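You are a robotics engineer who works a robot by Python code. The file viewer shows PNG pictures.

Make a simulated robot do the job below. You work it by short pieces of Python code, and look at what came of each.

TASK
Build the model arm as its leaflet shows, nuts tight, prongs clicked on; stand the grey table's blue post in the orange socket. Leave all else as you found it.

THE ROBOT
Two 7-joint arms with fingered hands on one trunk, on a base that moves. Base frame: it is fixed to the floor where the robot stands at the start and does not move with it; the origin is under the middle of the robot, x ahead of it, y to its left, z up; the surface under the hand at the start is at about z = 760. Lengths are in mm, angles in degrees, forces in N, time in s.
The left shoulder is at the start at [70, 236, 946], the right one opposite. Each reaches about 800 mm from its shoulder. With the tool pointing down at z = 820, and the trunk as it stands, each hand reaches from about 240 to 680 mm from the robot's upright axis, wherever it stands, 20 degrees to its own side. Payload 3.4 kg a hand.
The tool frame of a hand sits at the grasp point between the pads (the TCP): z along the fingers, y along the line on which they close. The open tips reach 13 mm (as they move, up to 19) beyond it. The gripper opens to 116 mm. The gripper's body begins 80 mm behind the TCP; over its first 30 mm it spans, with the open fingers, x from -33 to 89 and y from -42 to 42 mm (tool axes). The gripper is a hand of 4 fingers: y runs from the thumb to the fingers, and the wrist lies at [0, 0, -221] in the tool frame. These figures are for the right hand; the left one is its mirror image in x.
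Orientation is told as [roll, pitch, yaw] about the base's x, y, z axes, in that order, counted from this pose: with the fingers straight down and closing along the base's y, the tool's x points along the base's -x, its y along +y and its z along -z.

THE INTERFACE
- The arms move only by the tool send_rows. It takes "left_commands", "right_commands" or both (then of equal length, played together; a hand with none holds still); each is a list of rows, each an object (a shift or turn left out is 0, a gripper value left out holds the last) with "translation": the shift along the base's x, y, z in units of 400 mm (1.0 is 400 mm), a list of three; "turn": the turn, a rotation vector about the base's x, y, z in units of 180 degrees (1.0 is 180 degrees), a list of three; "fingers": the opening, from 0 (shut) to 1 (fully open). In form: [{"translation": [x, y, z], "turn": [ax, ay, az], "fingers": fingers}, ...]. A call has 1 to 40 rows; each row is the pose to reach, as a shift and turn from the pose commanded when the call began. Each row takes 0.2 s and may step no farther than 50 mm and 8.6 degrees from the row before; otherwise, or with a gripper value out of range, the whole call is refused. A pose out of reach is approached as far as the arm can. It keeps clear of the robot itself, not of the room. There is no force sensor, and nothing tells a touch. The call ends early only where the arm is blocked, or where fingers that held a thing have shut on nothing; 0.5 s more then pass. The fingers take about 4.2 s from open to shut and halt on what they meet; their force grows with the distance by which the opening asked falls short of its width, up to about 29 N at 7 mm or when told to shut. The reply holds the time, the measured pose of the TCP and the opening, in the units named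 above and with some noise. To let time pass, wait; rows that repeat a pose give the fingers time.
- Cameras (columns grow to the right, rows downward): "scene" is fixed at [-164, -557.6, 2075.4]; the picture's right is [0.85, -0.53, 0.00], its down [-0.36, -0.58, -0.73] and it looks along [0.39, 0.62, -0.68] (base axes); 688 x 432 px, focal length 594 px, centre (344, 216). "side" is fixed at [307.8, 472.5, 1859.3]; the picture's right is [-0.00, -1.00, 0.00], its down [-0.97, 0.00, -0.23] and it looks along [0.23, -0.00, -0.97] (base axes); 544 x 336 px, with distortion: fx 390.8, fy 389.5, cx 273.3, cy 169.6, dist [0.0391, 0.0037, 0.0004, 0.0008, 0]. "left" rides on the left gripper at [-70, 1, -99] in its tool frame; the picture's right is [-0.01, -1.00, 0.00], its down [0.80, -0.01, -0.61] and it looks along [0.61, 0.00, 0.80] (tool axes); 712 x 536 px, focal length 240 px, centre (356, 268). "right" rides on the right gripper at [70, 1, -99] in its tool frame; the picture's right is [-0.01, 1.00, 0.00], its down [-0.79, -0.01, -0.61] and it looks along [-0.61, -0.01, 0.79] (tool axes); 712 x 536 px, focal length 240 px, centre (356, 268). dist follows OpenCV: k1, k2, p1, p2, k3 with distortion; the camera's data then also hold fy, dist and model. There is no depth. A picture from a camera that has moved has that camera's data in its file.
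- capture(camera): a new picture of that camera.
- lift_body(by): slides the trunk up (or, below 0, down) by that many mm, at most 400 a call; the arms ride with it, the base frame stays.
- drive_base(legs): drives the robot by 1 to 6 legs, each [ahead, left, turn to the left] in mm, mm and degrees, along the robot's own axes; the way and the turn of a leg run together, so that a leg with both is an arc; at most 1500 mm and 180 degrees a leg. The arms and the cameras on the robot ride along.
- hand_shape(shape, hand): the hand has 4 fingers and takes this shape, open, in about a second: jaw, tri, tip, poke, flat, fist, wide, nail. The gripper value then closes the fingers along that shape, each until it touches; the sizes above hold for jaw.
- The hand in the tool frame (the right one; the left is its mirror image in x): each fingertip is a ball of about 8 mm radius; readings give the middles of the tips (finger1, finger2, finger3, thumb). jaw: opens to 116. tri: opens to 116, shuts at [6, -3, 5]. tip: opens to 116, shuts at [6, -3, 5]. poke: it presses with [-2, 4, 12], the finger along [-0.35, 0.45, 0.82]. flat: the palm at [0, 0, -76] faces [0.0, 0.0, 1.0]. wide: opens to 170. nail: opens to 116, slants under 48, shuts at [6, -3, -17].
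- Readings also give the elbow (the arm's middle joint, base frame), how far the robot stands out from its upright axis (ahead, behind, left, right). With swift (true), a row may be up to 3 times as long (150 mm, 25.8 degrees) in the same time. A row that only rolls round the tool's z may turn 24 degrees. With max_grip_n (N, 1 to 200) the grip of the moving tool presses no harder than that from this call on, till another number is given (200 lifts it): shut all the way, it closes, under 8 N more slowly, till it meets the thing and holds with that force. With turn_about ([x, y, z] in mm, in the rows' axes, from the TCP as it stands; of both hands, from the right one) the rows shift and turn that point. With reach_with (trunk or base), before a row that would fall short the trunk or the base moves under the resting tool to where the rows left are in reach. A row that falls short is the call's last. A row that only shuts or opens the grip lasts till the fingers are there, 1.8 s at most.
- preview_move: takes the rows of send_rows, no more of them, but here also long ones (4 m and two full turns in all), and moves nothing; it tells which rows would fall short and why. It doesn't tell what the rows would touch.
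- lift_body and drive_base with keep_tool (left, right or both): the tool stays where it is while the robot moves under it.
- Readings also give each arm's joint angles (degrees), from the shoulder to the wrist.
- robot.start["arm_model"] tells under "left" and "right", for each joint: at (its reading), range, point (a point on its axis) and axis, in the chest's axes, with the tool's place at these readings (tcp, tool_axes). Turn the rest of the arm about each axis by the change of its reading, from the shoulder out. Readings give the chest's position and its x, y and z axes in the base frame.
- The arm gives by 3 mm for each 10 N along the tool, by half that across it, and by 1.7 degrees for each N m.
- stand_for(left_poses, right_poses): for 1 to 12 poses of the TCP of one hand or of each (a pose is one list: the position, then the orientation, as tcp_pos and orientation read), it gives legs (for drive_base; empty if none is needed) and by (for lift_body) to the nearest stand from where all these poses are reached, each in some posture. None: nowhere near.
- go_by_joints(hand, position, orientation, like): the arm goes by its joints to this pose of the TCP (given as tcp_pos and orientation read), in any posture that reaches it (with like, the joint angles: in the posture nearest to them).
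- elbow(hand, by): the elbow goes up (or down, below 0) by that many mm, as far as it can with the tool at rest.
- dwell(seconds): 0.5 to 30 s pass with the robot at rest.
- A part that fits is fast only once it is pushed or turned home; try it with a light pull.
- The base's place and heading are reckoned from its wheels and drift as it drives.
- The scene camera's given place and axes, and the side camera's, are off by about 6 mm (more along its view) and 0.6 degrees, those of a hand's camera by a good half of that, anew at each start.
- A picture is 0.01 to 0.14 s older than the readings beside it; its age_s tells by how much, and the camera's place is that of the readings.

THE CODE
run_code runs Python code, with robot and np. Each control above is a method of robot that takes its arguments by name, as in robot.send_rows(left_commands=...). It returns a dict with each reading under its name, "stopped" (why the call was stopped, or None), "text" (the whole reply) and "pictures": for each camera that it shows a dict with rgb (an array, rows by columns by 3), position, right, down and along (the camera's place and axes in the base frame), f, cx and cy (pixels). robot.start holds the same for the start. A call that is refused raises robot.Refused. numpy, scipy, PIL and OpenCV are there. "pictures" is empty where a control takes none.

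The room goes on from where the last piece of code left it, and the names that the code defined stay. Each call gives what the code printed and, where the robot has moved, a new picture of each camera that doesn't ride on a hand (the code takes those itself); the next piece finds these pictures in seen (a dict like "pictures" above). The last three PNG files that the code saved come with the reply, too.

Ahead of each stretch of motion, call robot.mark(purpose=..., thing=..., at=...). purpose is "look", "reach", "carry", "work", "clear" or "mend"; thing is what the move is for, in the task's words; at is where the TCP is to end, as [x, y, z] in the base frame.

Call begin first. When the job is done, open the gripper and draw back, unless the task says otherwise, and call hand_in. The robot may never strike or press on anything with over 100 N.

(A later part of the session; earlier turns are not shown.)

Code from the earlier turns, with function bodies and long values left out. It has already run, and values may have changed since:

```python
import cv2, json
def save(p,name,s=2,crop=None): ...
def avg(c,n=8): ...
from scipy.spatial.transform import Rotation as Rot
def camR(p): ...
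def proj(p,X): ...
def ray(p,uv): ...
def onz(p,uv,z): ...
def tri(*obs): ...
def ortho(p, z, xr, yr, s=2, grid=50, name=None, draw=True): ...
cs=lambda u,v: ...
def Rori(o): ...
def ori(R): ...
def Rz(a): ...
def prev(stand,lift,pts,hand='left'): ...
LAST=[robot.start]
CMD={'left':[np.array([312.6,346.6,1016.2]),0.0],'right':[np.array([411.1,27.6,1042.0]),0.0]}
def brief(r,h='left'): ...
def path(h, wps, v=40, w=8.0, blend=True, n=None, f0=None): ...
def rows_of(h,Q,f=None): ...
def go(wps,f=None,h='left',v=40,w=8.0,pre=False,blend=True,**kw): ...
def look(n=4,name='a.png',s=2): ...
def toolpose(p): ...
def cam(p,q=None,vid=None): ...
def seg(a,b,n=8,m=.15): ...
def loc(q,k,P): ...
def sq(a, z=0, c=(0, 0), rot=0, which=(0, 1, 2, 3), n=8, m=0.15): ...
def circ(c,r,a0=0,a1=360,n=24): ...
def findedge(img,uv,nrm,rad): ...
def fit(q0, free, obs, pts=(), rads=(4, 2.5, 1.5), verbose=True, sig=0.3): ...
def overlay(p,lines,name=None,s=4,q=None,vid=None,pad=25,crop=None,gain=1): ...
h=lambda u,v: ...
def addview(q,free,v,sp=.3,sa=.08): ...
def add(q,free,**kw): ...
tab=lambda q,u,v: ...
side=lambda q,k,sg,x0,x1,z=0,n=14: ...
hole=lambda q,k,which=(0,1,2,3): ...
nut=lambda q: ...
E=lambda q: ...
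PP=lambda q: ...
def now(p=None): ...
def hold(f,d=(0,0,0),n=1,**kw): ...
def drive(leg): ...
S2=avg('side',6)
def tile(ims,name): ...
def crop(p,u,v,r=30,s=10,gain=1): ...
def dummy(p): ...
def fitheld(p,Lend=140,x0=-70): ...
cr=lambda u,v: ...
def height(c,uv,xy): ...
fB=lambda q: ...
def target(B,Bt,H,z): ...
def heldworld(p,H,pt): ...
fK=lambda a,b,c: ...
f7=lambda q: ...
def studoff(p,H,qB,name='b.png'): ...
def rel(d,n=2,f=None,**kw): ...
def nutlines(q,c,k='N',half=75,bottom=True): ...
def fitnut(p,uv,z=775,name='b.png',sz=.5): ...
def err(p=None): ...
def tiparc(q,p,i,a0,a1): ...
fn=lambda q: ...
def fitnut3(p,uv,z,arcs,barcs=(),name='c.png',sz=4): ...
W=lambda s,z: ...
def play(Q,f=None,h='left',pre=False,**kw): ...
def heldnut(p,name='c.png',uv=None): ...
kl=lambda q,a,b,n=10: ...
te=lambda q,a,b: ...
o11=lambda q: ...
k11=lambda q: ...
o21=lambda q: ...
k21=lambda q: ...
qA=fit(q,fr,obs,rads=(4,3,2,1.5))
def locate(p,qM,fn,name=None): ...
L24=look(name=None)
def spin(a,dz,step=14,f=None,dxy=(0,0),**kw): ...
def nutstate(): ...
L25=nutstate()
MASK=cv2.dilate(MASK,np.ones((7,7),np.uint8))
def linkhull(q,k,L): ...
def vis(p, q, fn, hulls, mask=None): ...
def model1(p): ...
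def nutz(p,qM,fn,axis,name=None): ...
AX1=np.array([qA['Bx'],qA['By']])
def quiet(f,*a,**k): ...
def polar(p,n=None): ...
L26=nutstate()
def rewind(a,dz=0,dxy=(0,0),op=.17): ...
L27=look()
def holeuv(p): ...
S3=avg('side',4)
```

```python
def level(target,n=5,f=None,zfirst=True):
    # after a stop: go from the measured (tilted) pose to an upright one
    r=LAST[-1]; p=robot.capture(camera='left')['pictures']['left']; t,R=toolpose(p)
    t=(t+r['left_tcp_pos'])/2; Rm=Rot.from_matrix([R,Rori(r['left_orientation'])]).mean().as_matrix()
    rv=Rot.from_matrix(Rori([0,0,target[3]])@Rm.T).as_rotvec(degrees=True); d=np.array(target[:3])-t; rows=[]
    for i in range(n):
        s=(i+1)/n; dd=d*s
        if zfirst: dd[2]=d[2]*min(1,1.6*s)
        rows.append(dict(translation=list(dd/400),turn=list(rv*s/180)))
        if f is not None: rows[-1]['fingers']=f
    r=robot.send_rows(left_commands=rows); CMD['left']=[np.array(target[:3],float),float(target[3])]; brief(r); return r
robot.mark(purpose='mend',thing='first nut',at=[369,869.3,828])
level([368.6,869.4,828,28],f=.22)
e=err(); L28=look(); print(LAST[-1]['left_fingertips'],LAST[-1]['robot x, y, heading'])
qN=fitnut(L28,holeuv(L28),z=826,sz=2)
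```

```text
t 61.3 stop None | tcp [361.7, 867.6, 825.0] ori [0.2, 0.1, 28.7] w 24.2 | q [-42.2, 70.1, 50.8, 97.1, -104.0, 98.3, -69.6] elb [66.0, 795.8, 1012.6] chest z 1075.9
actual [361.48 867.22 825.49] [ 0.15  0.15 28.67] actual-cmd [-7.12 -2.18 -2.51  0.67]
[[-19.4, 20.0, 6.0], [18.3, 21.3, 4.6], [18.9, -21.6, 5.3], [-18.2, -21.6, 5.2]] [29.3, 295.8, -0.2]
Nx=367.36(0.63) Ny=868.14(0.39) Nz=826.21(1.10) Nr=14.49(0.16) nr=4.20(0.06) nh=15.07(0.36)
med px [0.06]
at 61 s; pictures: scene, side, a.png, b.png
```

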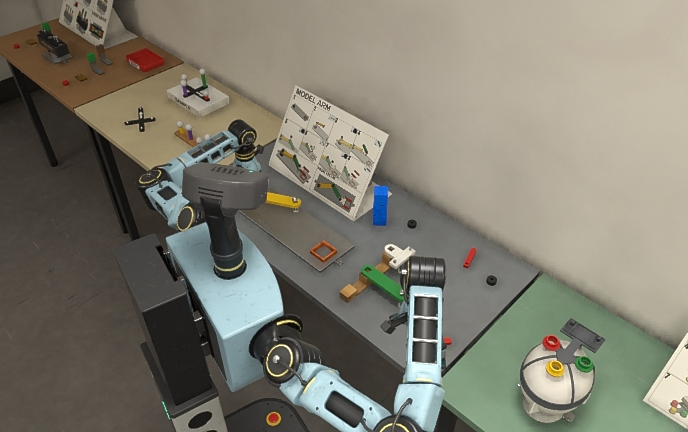

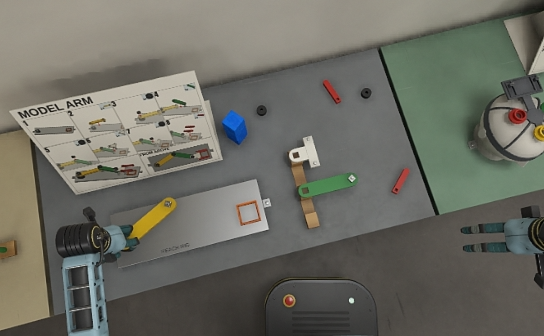

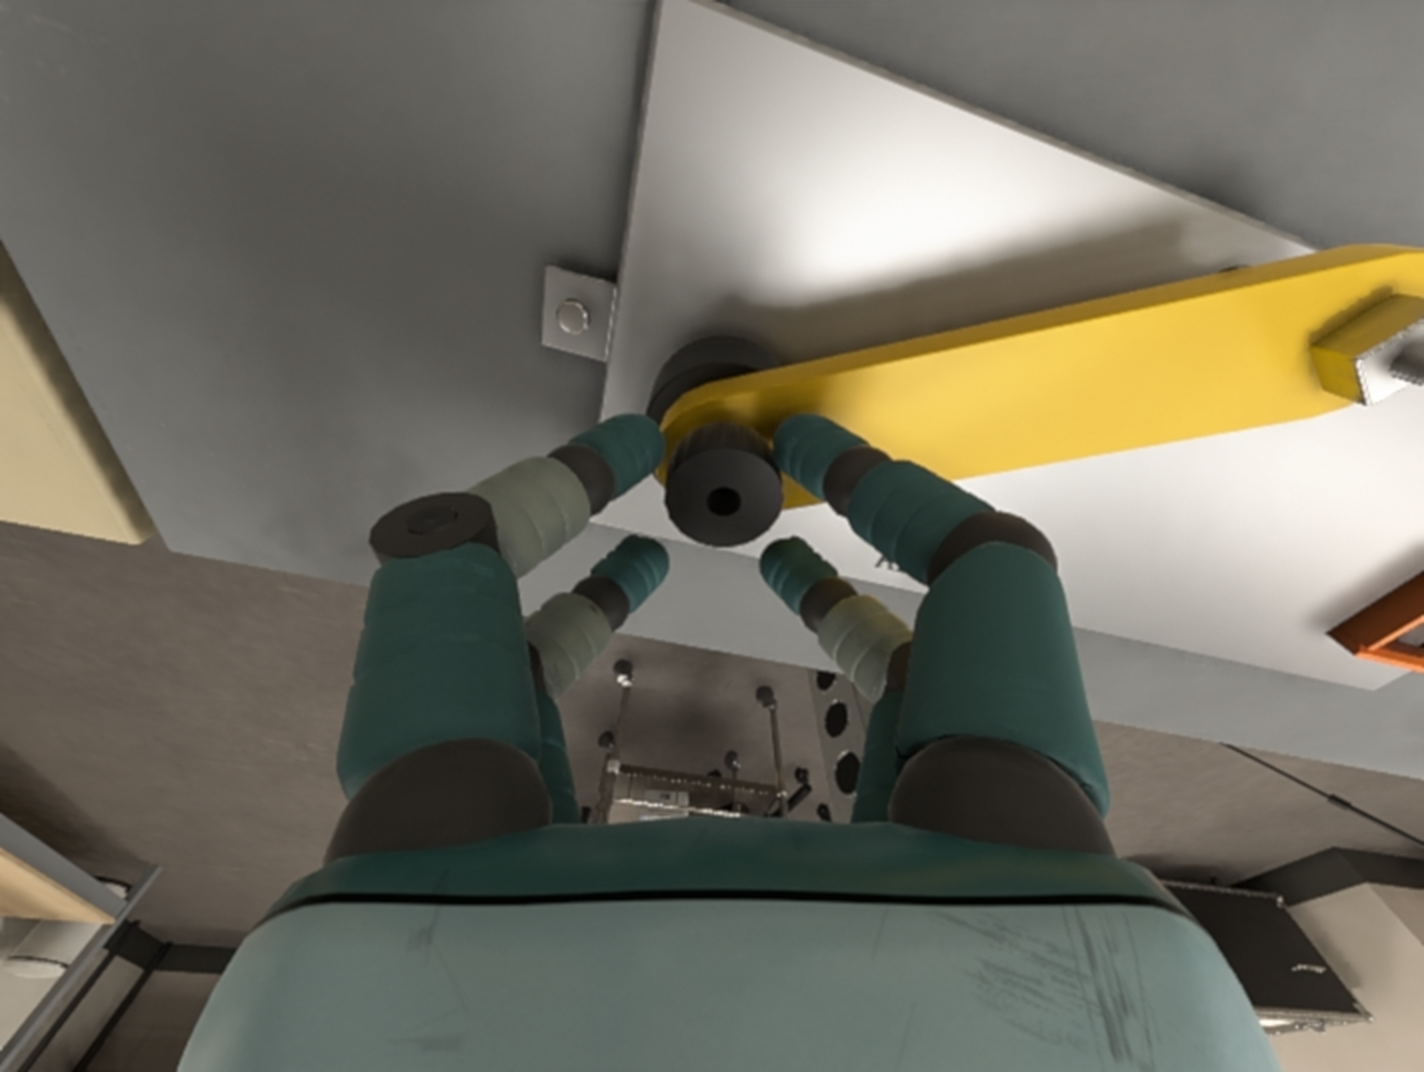

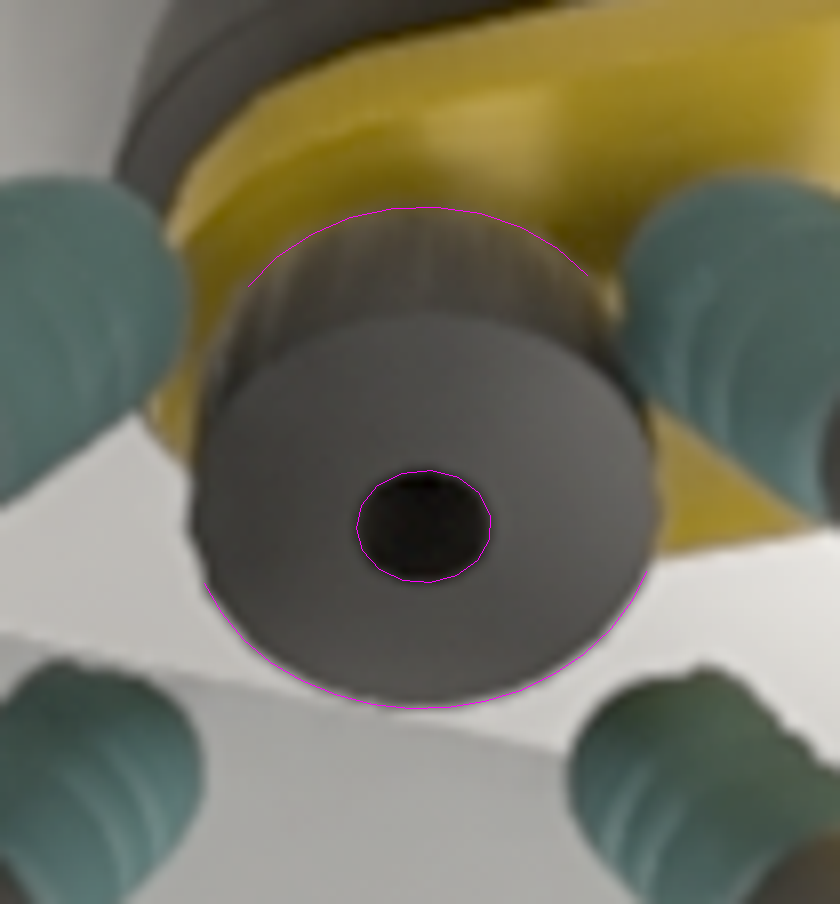

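```python
CMD['left']=[np.array([361.5,867.2,825.5]),28.67]
robot.mark(purpose='work',thing='first nut',at=[368,868.6,824])
def rollrows(p,a,step=20):
    c=CMD['left']; CMD['left']=[p[:3],p[3]]; Q=path('left',[p+[0,0,0,a]],w=step); CMD['left']=c; return Q
p0=np.r_[CMD['left'][0],CMD['left'][1]]; p1=np.array([367.8,868.5,830,42])
Q=np.r_[[(p0+p1)/2,p1],rollrows(p1,218)]
print(robot.preview_move(left_commands=rows_of('left',Q))['text'])
play(Q)
e=err(); L29=look(); print(LAST[-1]['left_fingertips'],LAST[-1]['robot x, y, heading'])
qN=fitnut(L29,proj(cam(L29),[368,868.6,826.5]),z=826,sz=2)
```

```text
every row is in reach
left fingertips at the last pose, as now bent (base frame): [[385.0, 847.0, 825.0], [392.0, 884.0, 825.0], [351.0, 892.0, 825.0], [344.0, 854.0, 825.0]]
t 64.9 stop None | tcp [367.9, 869.7, 830.5] ori [-0.2, 0.0, -99.8] w 24.2 | q [-26.3, 66.5, 42.0, 95.6, -110.3, 104.7, 159.8] elb [79.3, 789.4, 985.8] chest z 1075.9
actual [367.95 869.19 830.45] [ -0.19  -0.08 260.07] actual-cmd [0.15 0.69 0.45 0.07]
[[-19.4, 20.0, 6.0], [18.3, 21.3, 4.6], [18.9, -21.6, 5.3], [-18.2, -21.6, 5.2]] [29.3, 295.8, -0.2]
Nx=369.22(0.14) Ny=869.65(0.80) Nz=826.18(1.13) Nr=14.50(0.16) nr=4.21(0.06) nh=14.55(0.35)
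med px [0.07]
at 65 s; pictures: scene, side, a.png, b.png
```

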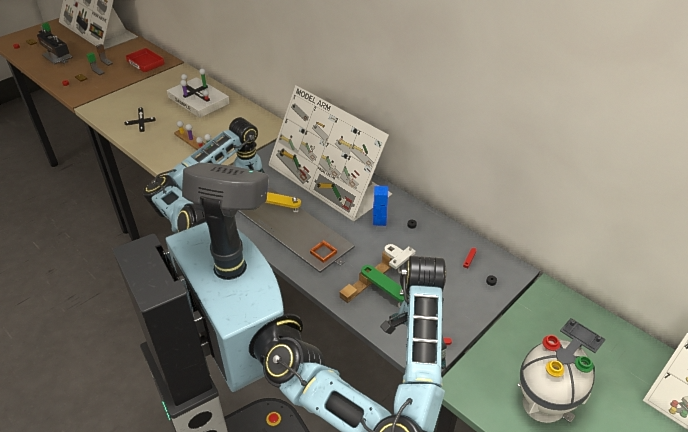

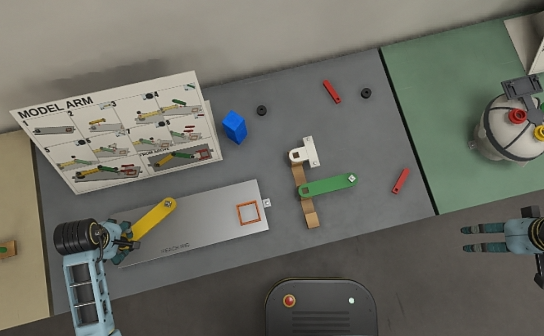

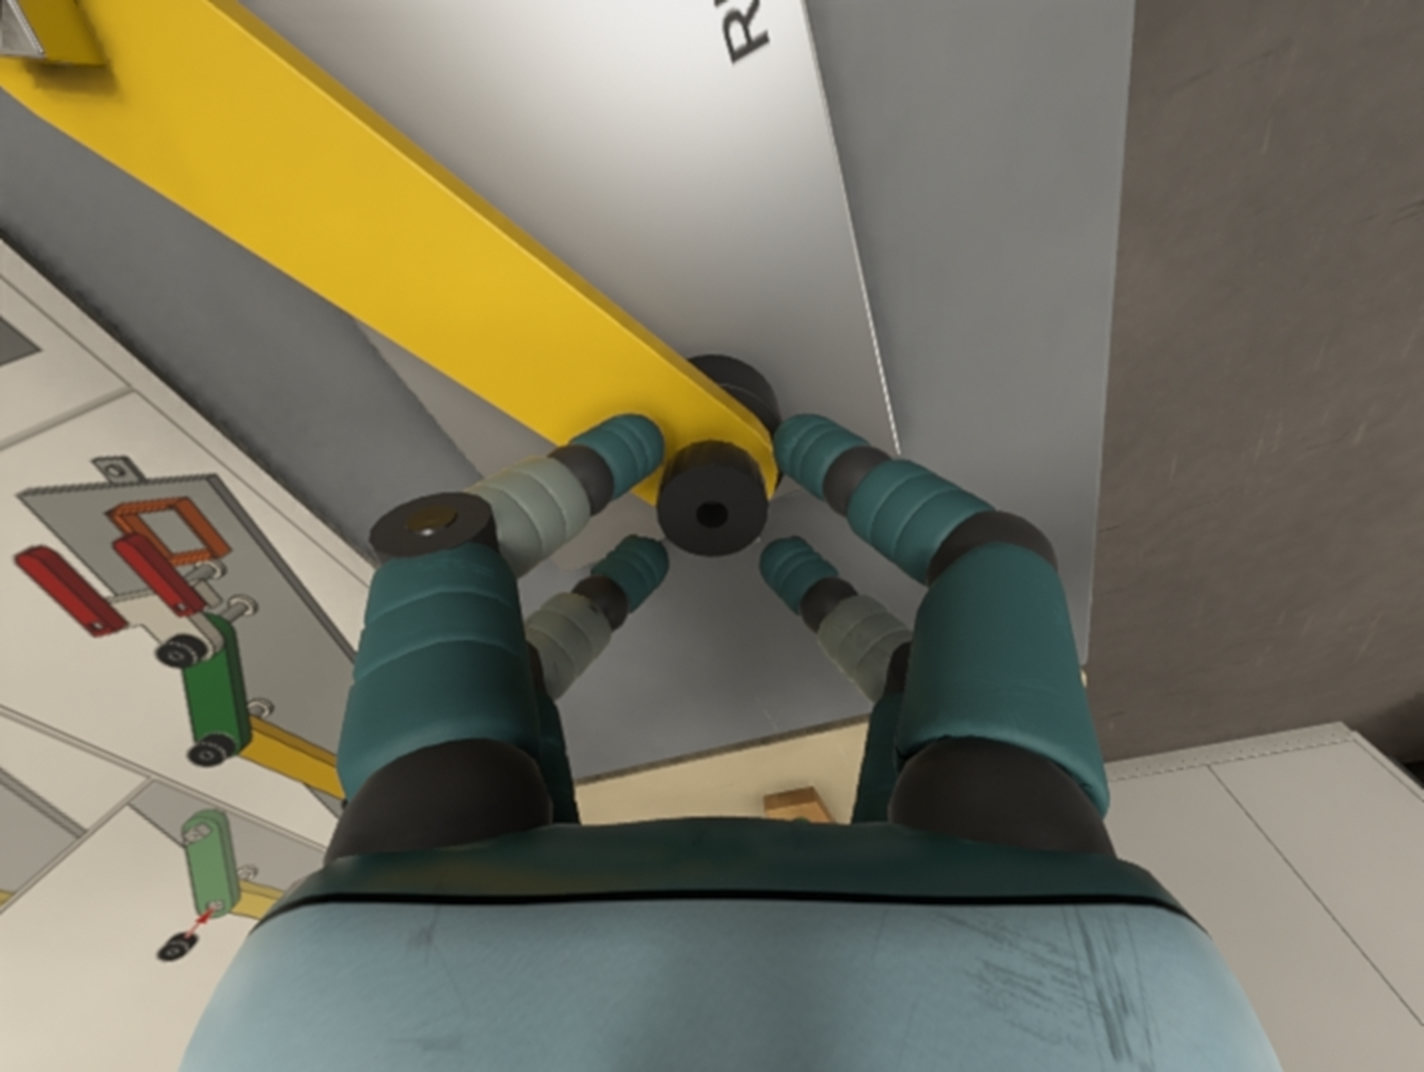

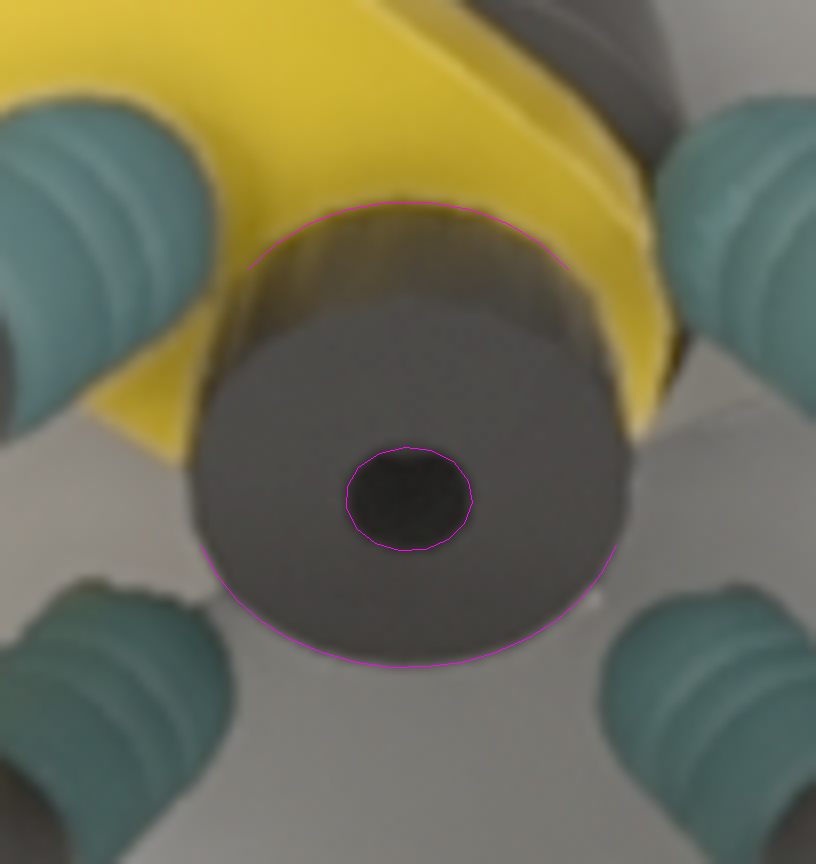

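```python
MASK2=MASK.copy()
cv2.fillPoly(MASK2,[(np.array([(610,410),(560,445),(500,460),(465,492),(385,500),(365,540),(335,760),(330,850),(1125,850),(1110,780),(1060,540),(990,508),(900,455),(830,410)])/2).astype(np.int32)],1)
MASK2=cv2.dilate(MASK2,np.ones((3,3),np.uint8)); MASK=MASK2
def nutz1(p,name=None):
    q={k:v for k,v in qA.items() if k[0]!='v'}; fr={}; addview(q,fr,'vv',1,.08); add(q,fr,Yt=(YT[0],3),Yx=(qA['Bx'],.5),Yy=(qA['By'],.5))
    fn=model1(p); q=fit(q,fr,[(p,'vv',fn)],rads=(5,3,2,1.5),verbose=False)
    if name: overlay(p,fn(q),name,q=q,vid='vv')
    t=toolpose(p)[0]+[q['vvx'],q['vvy'],q['vvz']]; c=cam(p,q,'vv'); uv=holeuv(p); z=height(c,uv,AX1)
    print('tcp seen',t.round(2),'cmd',p['cmd'][0].round(2),'nut top',round(z,2),'side offset',(onz(c,uv,z)[:2]-AX1).round(2),'link',[round(q[k],2) for k in ('Yx','Yy','Yt')]); return t,z,q
YT=[-50.6]
for p in (L24,L25,L26): nutz1(p)
YT=[-48.3]
for p in (L27,L28,L29): t,z,qq=nutz1(p,'a.png')
```

```text
tcp seen [369.38 869.4  824.9 ] cmd [368.8 869.  825. ] nut top 826.95 side offset [ 0.12 -0.02] link [np.float64(369.25), np.float64(869.59), np.float64(-50.52)]
tcp seen [369.06 868.53 822.74] cmd [368.8 869.  822.8] nut top 826.35 side offset [-0.29 -0.5 ] link [np.float64(368.98), np.float64(869.36), np.float64(-50.6)]
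tcp seen [369.44 870.01 821.92] cmd [368.8 869.  821.3] nut top 826.46 side offset [0.38 0.23] link [np.float64(369.58), np.float64(869.86), np.float64(-50.61)]
tcp seen [364.18 861.31 821.36] cmd [362.6 862.3 819.4] nut top 827.8 side offset [ 0.29 -0.5 ] link [np.float64(368.33), np.float64(868.78), np.float64(-47.97)]
tcp seen [361.96 868.46 826.19] cmd [368.6 869.4 828. ] nut top 827.12 side offset [-0.36  0.59] link [np.float64(368.58), np.float64(869.0), np.float64(-47.98)]
tcp seen [368.34 869.19 829.49] cmd [367.8 868.5 830. ] nut top 826.27 side offset [ 0.28 -0.04] link [np.float64(369.03), np.float64(869.4), np.float64(-48.09)]
at 65 s; pictures: a.png
```

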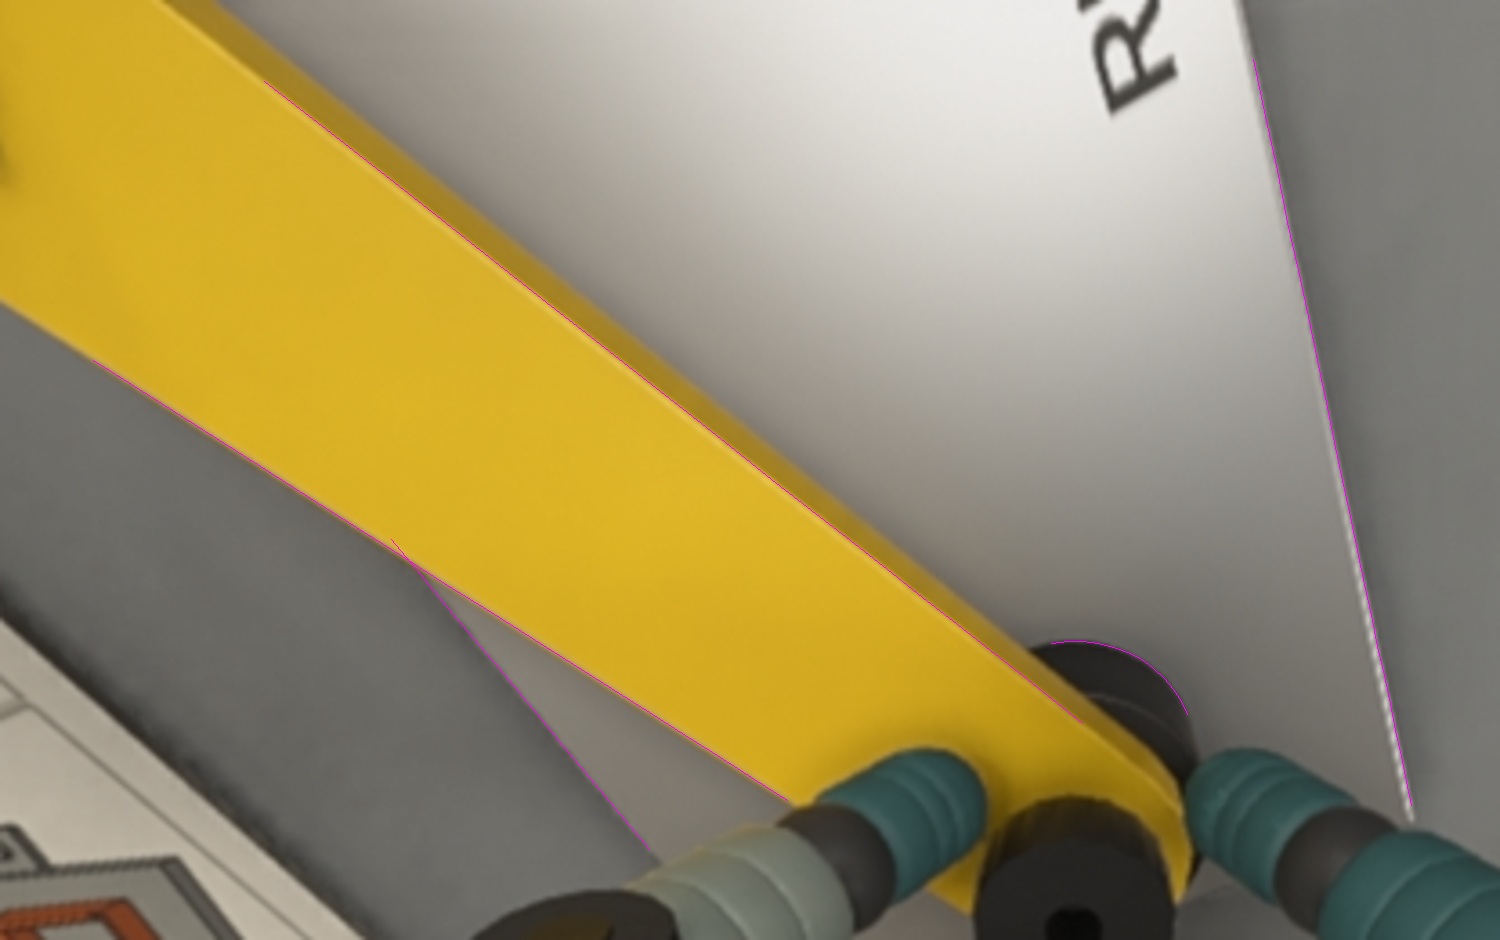

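```python
def regrip(xy,z,n=12,op=.022):
    c=CMD['left']; p0=np.r_[c[0],c[1]]; p1=np.r_[xy,z,c[1]]
    return play([(p0+p1)/2,p1,p1],f=[.16,.12,op],max_grip_n=n)
def stroke(a,dz,step=8.5):
    c=CMD['left']; p=np.r_[c[0],c[1]]; n=int(np.ceil(abs(a)/step))
    return play([p+np.array([0,0,dz,a])*(i+1)/n for i in range(n)])
regrip([368.6,868.7],823.3)
L30=nutstate(); nutz1(L30)
stroke(-322,-2.0)
L31=nutstate(); nutz1(L31)
```

```text
t 66.4 stop None | tcp [368.7, 869.9, 823.5] ori [-0.2, 0.0, -99.9] w 11.3 | q [-26.4, 66.2, 41.1, 95.2, -110.5, 103.6, 159.5] elb [78.4, 785.6, 982.6] chest z 1075.9
actual [369.05 870.36 823.68] [ -0.11  -0.03 260.02] actual-cmd [0.45 1.66 0.38 0.02]
Nx=-0.32(0.30) Ny=0.18(0.05) Nz=3.61(0.40) Nr=14.50(0.03) nr=4.19(0.03) Np=0.34(0.51) Nq=-0.18(0.74)
med px [0.09]
nut top 827.3 tips [[-19.3, 9.7, 3.2], [19.0, 5.8, 1.8], [19.0, -6.1, 1.4], [-19.6, -9.4, 2.1]]
tcp seen [369.6  869.75 822.45] cmd [368.6 868.7 823.3] nut top 826.2 side offset [ 0.21 -0.03] link [np.float64(369.0), np.float64(869.38), np.float64(-48.1)]
t 74.7 stop None | tcp [368.8, 870.7, 822.6] ori [0.1, 0.1, -62.3] w 7.5 | q [-44.9, 72.6, 50.7, 95.2, -101.9, 95.4, -160.3] elb [69.0, 798.7, 1020.4] chest z 1076.3
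actual [369.53 870.27 822.23] [  0.04   0.04 -62.25] actual-cmd [ 0.93  1.57  0.93 -0.25]
Nx=-0.24(0.32) Ny=0.30(0.05) Nz=3.56(0.41) Nr=14.50(0.03) nr=4.19(0.03) Np=-0.51(0.65) Nq=0.17(0.69)
med px [0.15]
nut top 825.79 tips [[-18.8, 8.4, 3.4], [19.1, 4.2, 2.0], [19.1, -4.8, 2.0], [-18.7, -7.5, 2.0]]
tcp seen [369.46 869.66 821.52] cmd [368.6 868.7 821.3] nut top 824.74 side offset [0.09 0.05] link [np.float64(368.96), np.float64(869.35), np.float64(-48.17)]
at 75 s; pictures: scene, side, a.png, c.png
```

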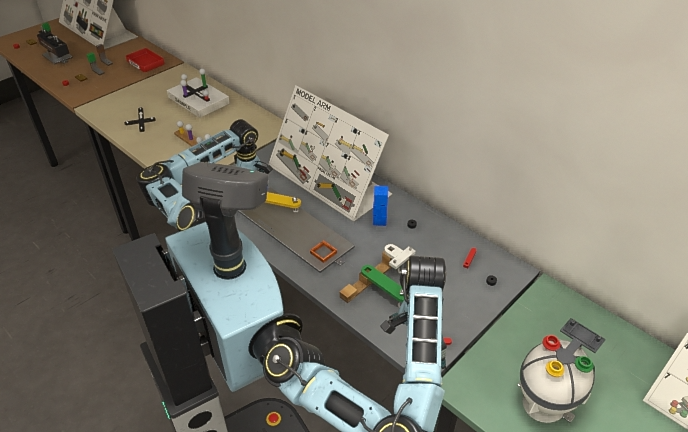

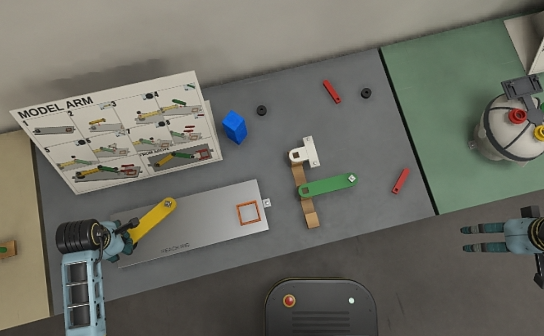

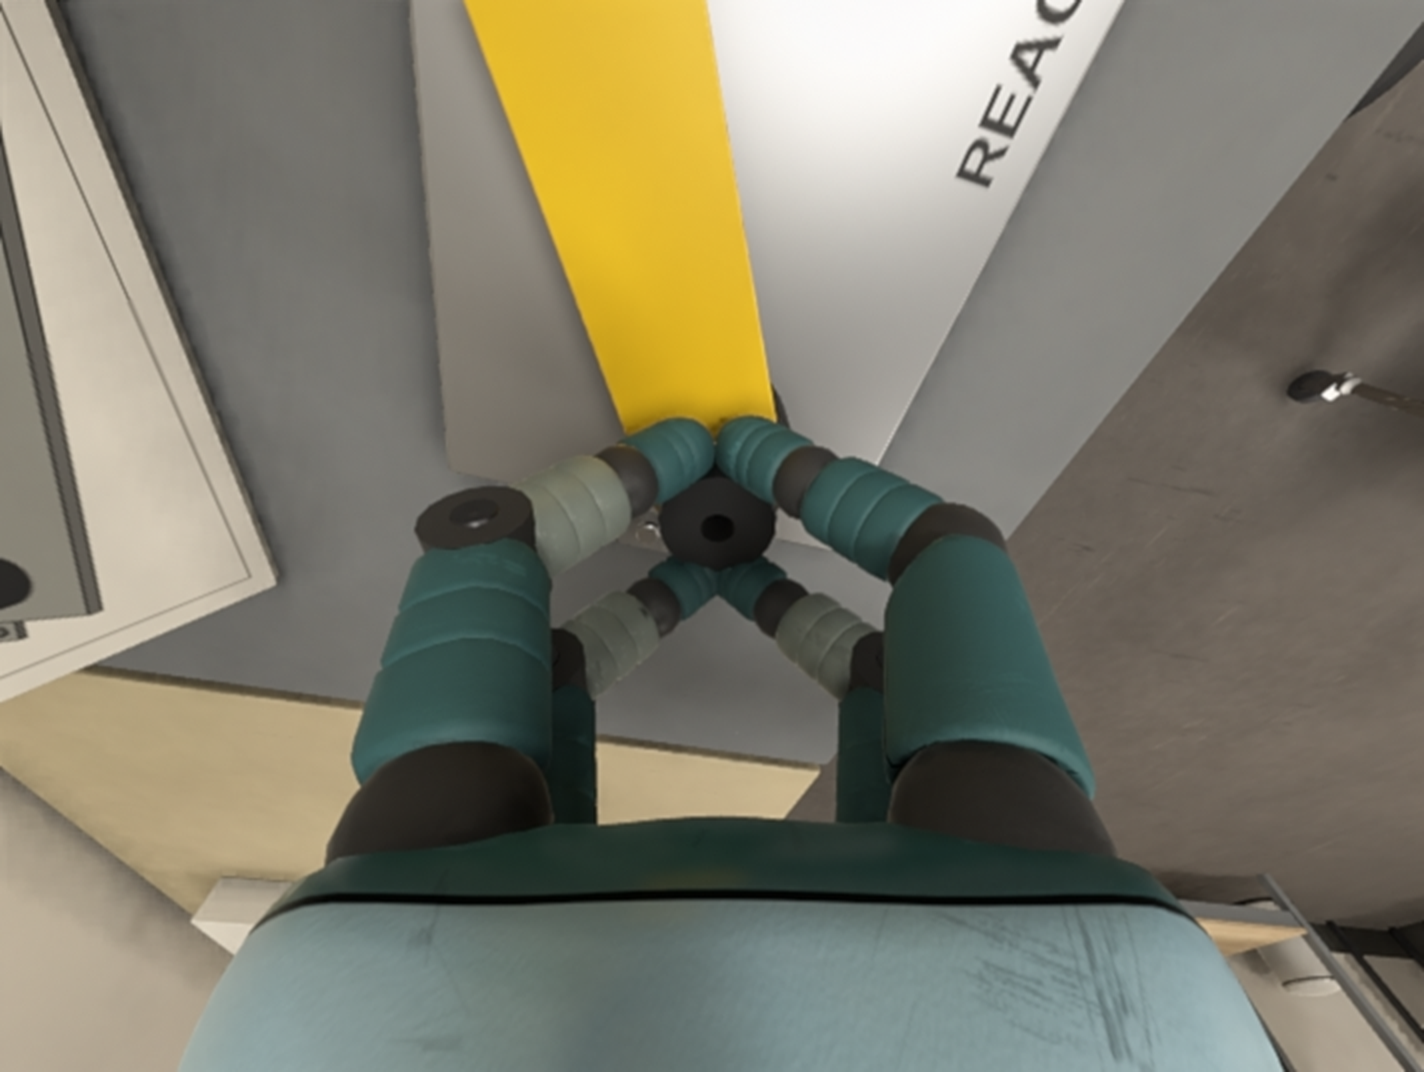

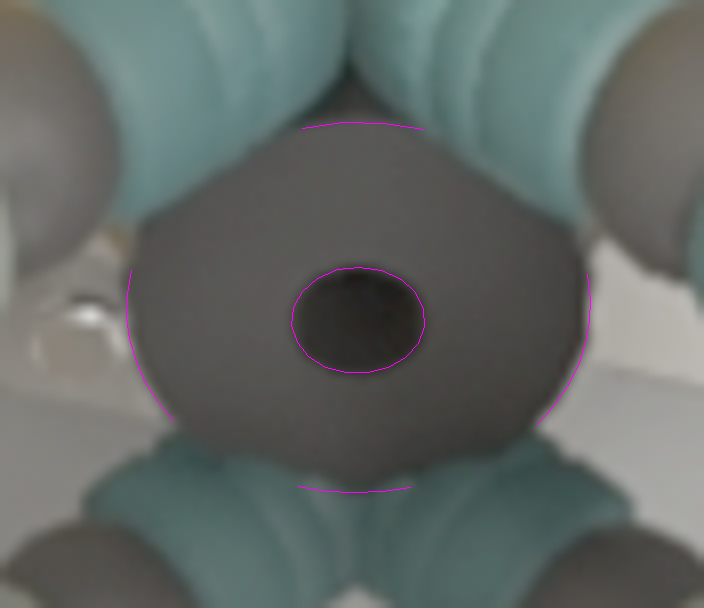

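```python
def release(z,op=.2):
    c=CMD['left']; p=np.r_[c[0],c[1]]; z0=p[2]
    return [p+[0,0,1.5,0],p+[0,0,2.5,0],p+[0,0,4,0],p+[0,0,(4+z-z0)/2,0],p+[0,0,z-z0,0]]
robot.mark(purpose='mend',thing='yellow link of the model arm',at=[425,806,806])
Q=release(841); Q=np.r_[Q,rollrows(Q[-1],165)]
play(Q,f=[.2]*5+[.45]*(len(Q)-5))
g=np.r_[AX1+82*np.array([np.cos(np.radians(-48.1)),np.sin(np.radians(-48.1))]),806,131.9]-[.4,.6,.3,0]
go([g+[0,0,34,0],g],v=20,w=8)
e=err(); L32=look(); H32,im=fitheld(L32,x0=-82); im.save('b.png')
```

```text
t 78.3 stop None | tcp [369.1, 870.2, 840.1] ori [0.1, 0.0, 103.0] w 51.4 | q [-38.0, 71.4, 49.2, 95.6, -103.9, 100.9, 4.6] elb [77.8, 798.6, 1014.4] chest z 1076.2
t 80.2 stop None | tcp [423.4, 808.5, 806.1] ori [0.1, 0.1, 131.7] w 51.4 | q [-37.0, 85.9, 31.4, 96.7, -93.9, 84.8, 46.5] elb [121.6, 805.6, 1058.0] chest z 1076.0
actual [423.76 807.76 806.49] [ -0.08  -0.09 131.71] actual-cmd [ 0.42  0.04  0.79 -0.19]
Hx=-82.03(0.08) Hy=-0.89(0.07) Hz=1.71(0.19) Ht=0.14(0.03) Hp=0.14(0.16) Hr=0.00(1.00)
med px [0.13]
at 80 s; pictures: scene, side, a.png, b.png
```

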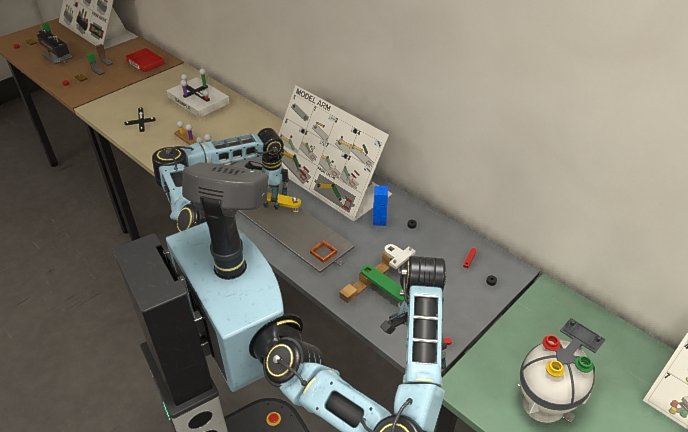

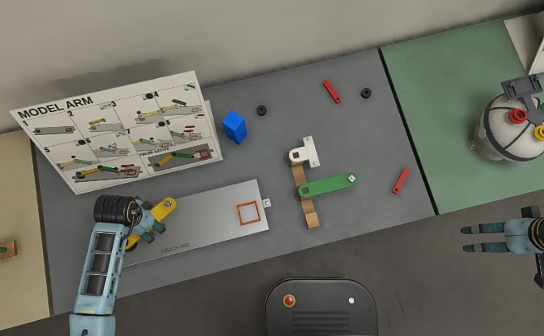

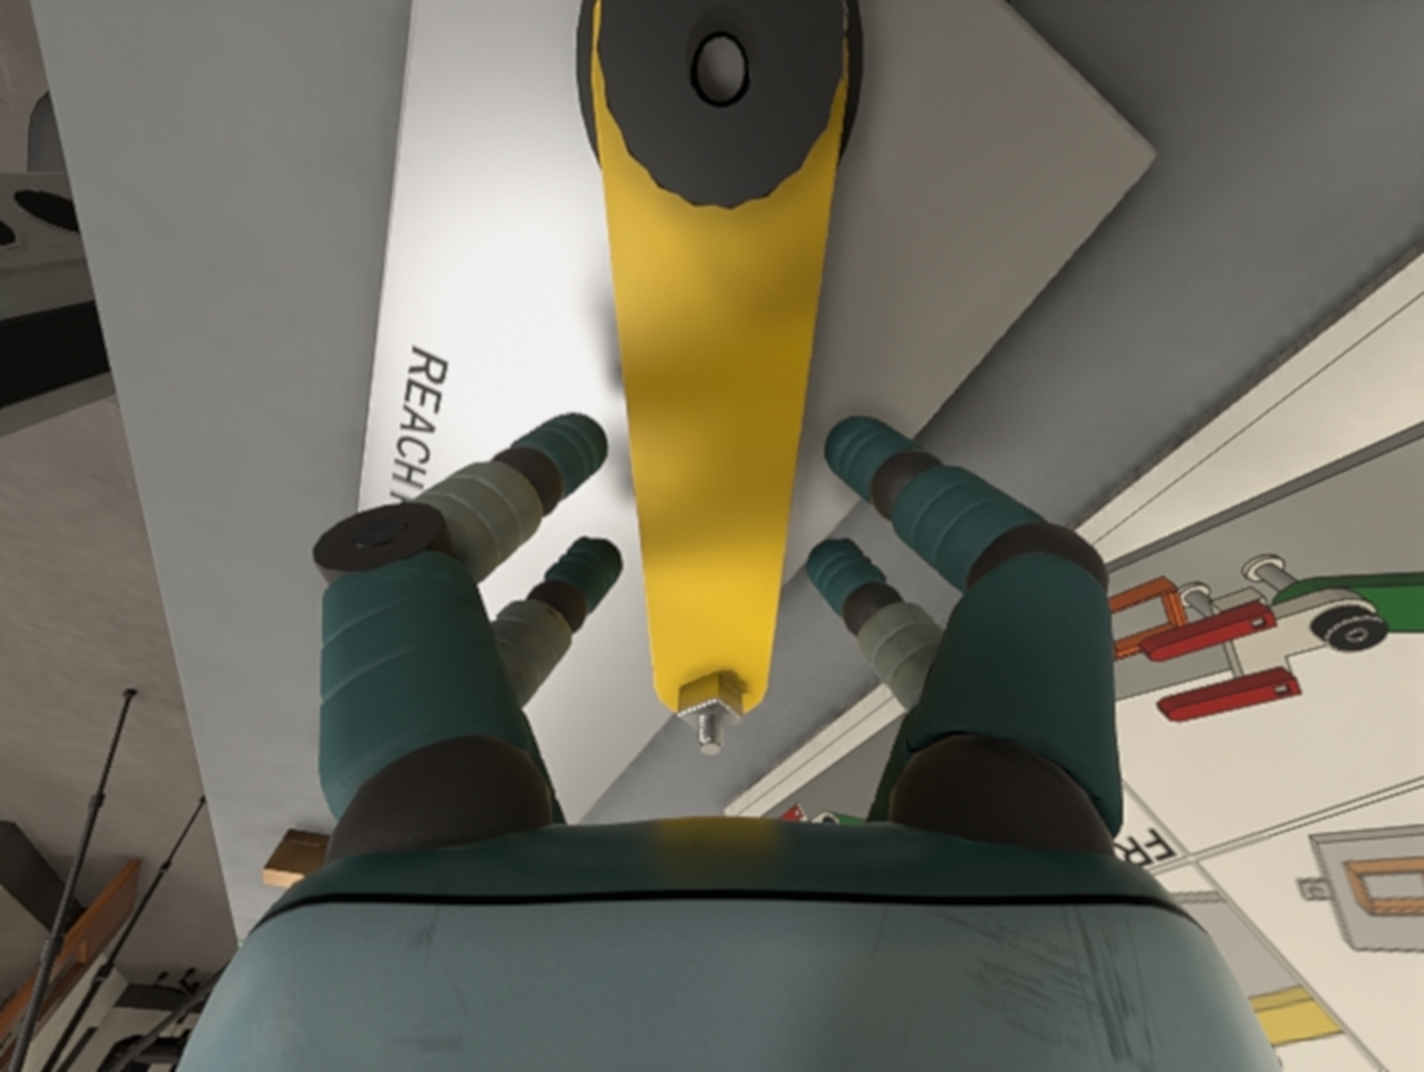

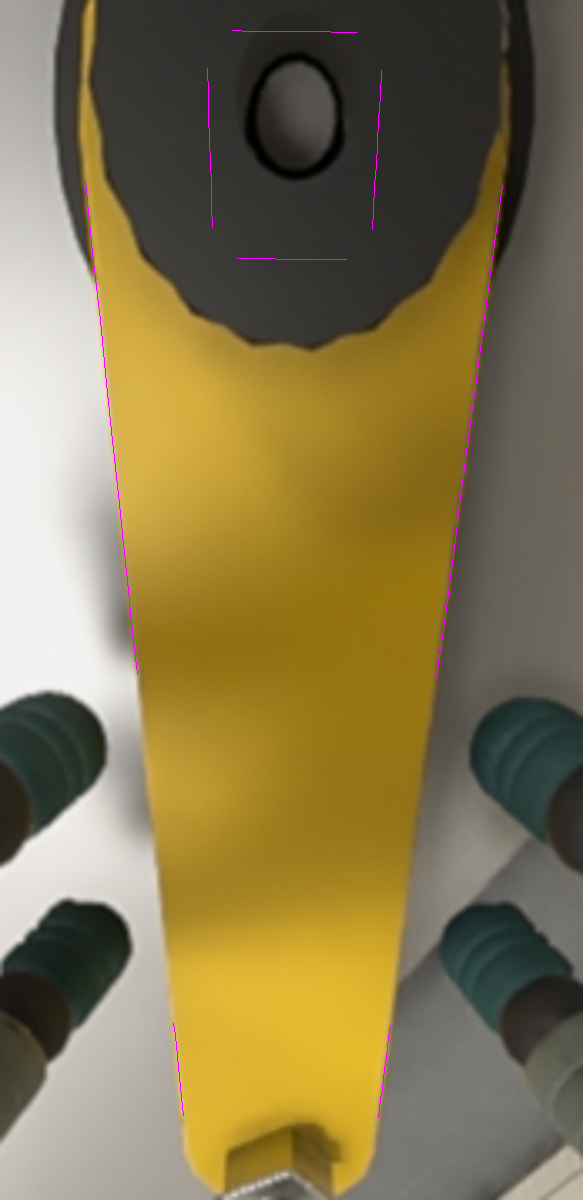

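```python
d=Rz(-49.3)@[0,-11.5,0]
c=CMD['left']; p=np.r_[c[0],c[1]]
play([p+np.r_[d,-2.5]*s for s in (.3,.6,.8,1)])
e=err(); L33=look(); H33,im=fitheld(L33,x0=-82) 
def linkang(p,y0,x0=-82):
    q=dict(a=8.34,b=19.07,th=11.1,Hx=x0); fr={}; add(q,fr,Hy=(y0,5),Hz=(1.7,2),Ht=(0,3)); d=dummy(p)
    f=lambda q:[side(q,'H',s,a,b,n=10) for s in(-1,1) for a,b in((12,-x0-32),(-x0+36,148))]
    q=fit(q,fr,[(d,None,f)],rads=(5,3,1.5)); print('link angle',now(p)[1][2]-180+q['Ht']); overlay(d,f(q),'b.png')
linkang(L33,7)
```

```text
t 81.3 stop None | tcp [415.6, 801.7, 804.5] ori [0.0, 0.1, 129.4] w 51.8 | q [-36.7, 82.7, 32.8, 99.8, -96.5, 86.9, 45.4] elb [110.9, 804.3, 1047.6] chest z 1076.0
actual [415.68 802.02 804.77] [ -0.03  -0.05 129.51] actual-cmd [ 1.06  1.79 -0.93  0.11]
Hx=-80.27(0.16) Hy=-1.01(0.18) Hz=6.62(0.53) Ht=1.97(0.15) Hp=1.39(0.71) Hr=-0.02(0.86)
med px [0.37]
Hy=6.47(0.04) Hz=3.00(0.13) Ht=0.71(0.03)
med px [0.13]
link angle -49.77780130811488
at 81 s; pictures: scene, side, a.png, b.png
```

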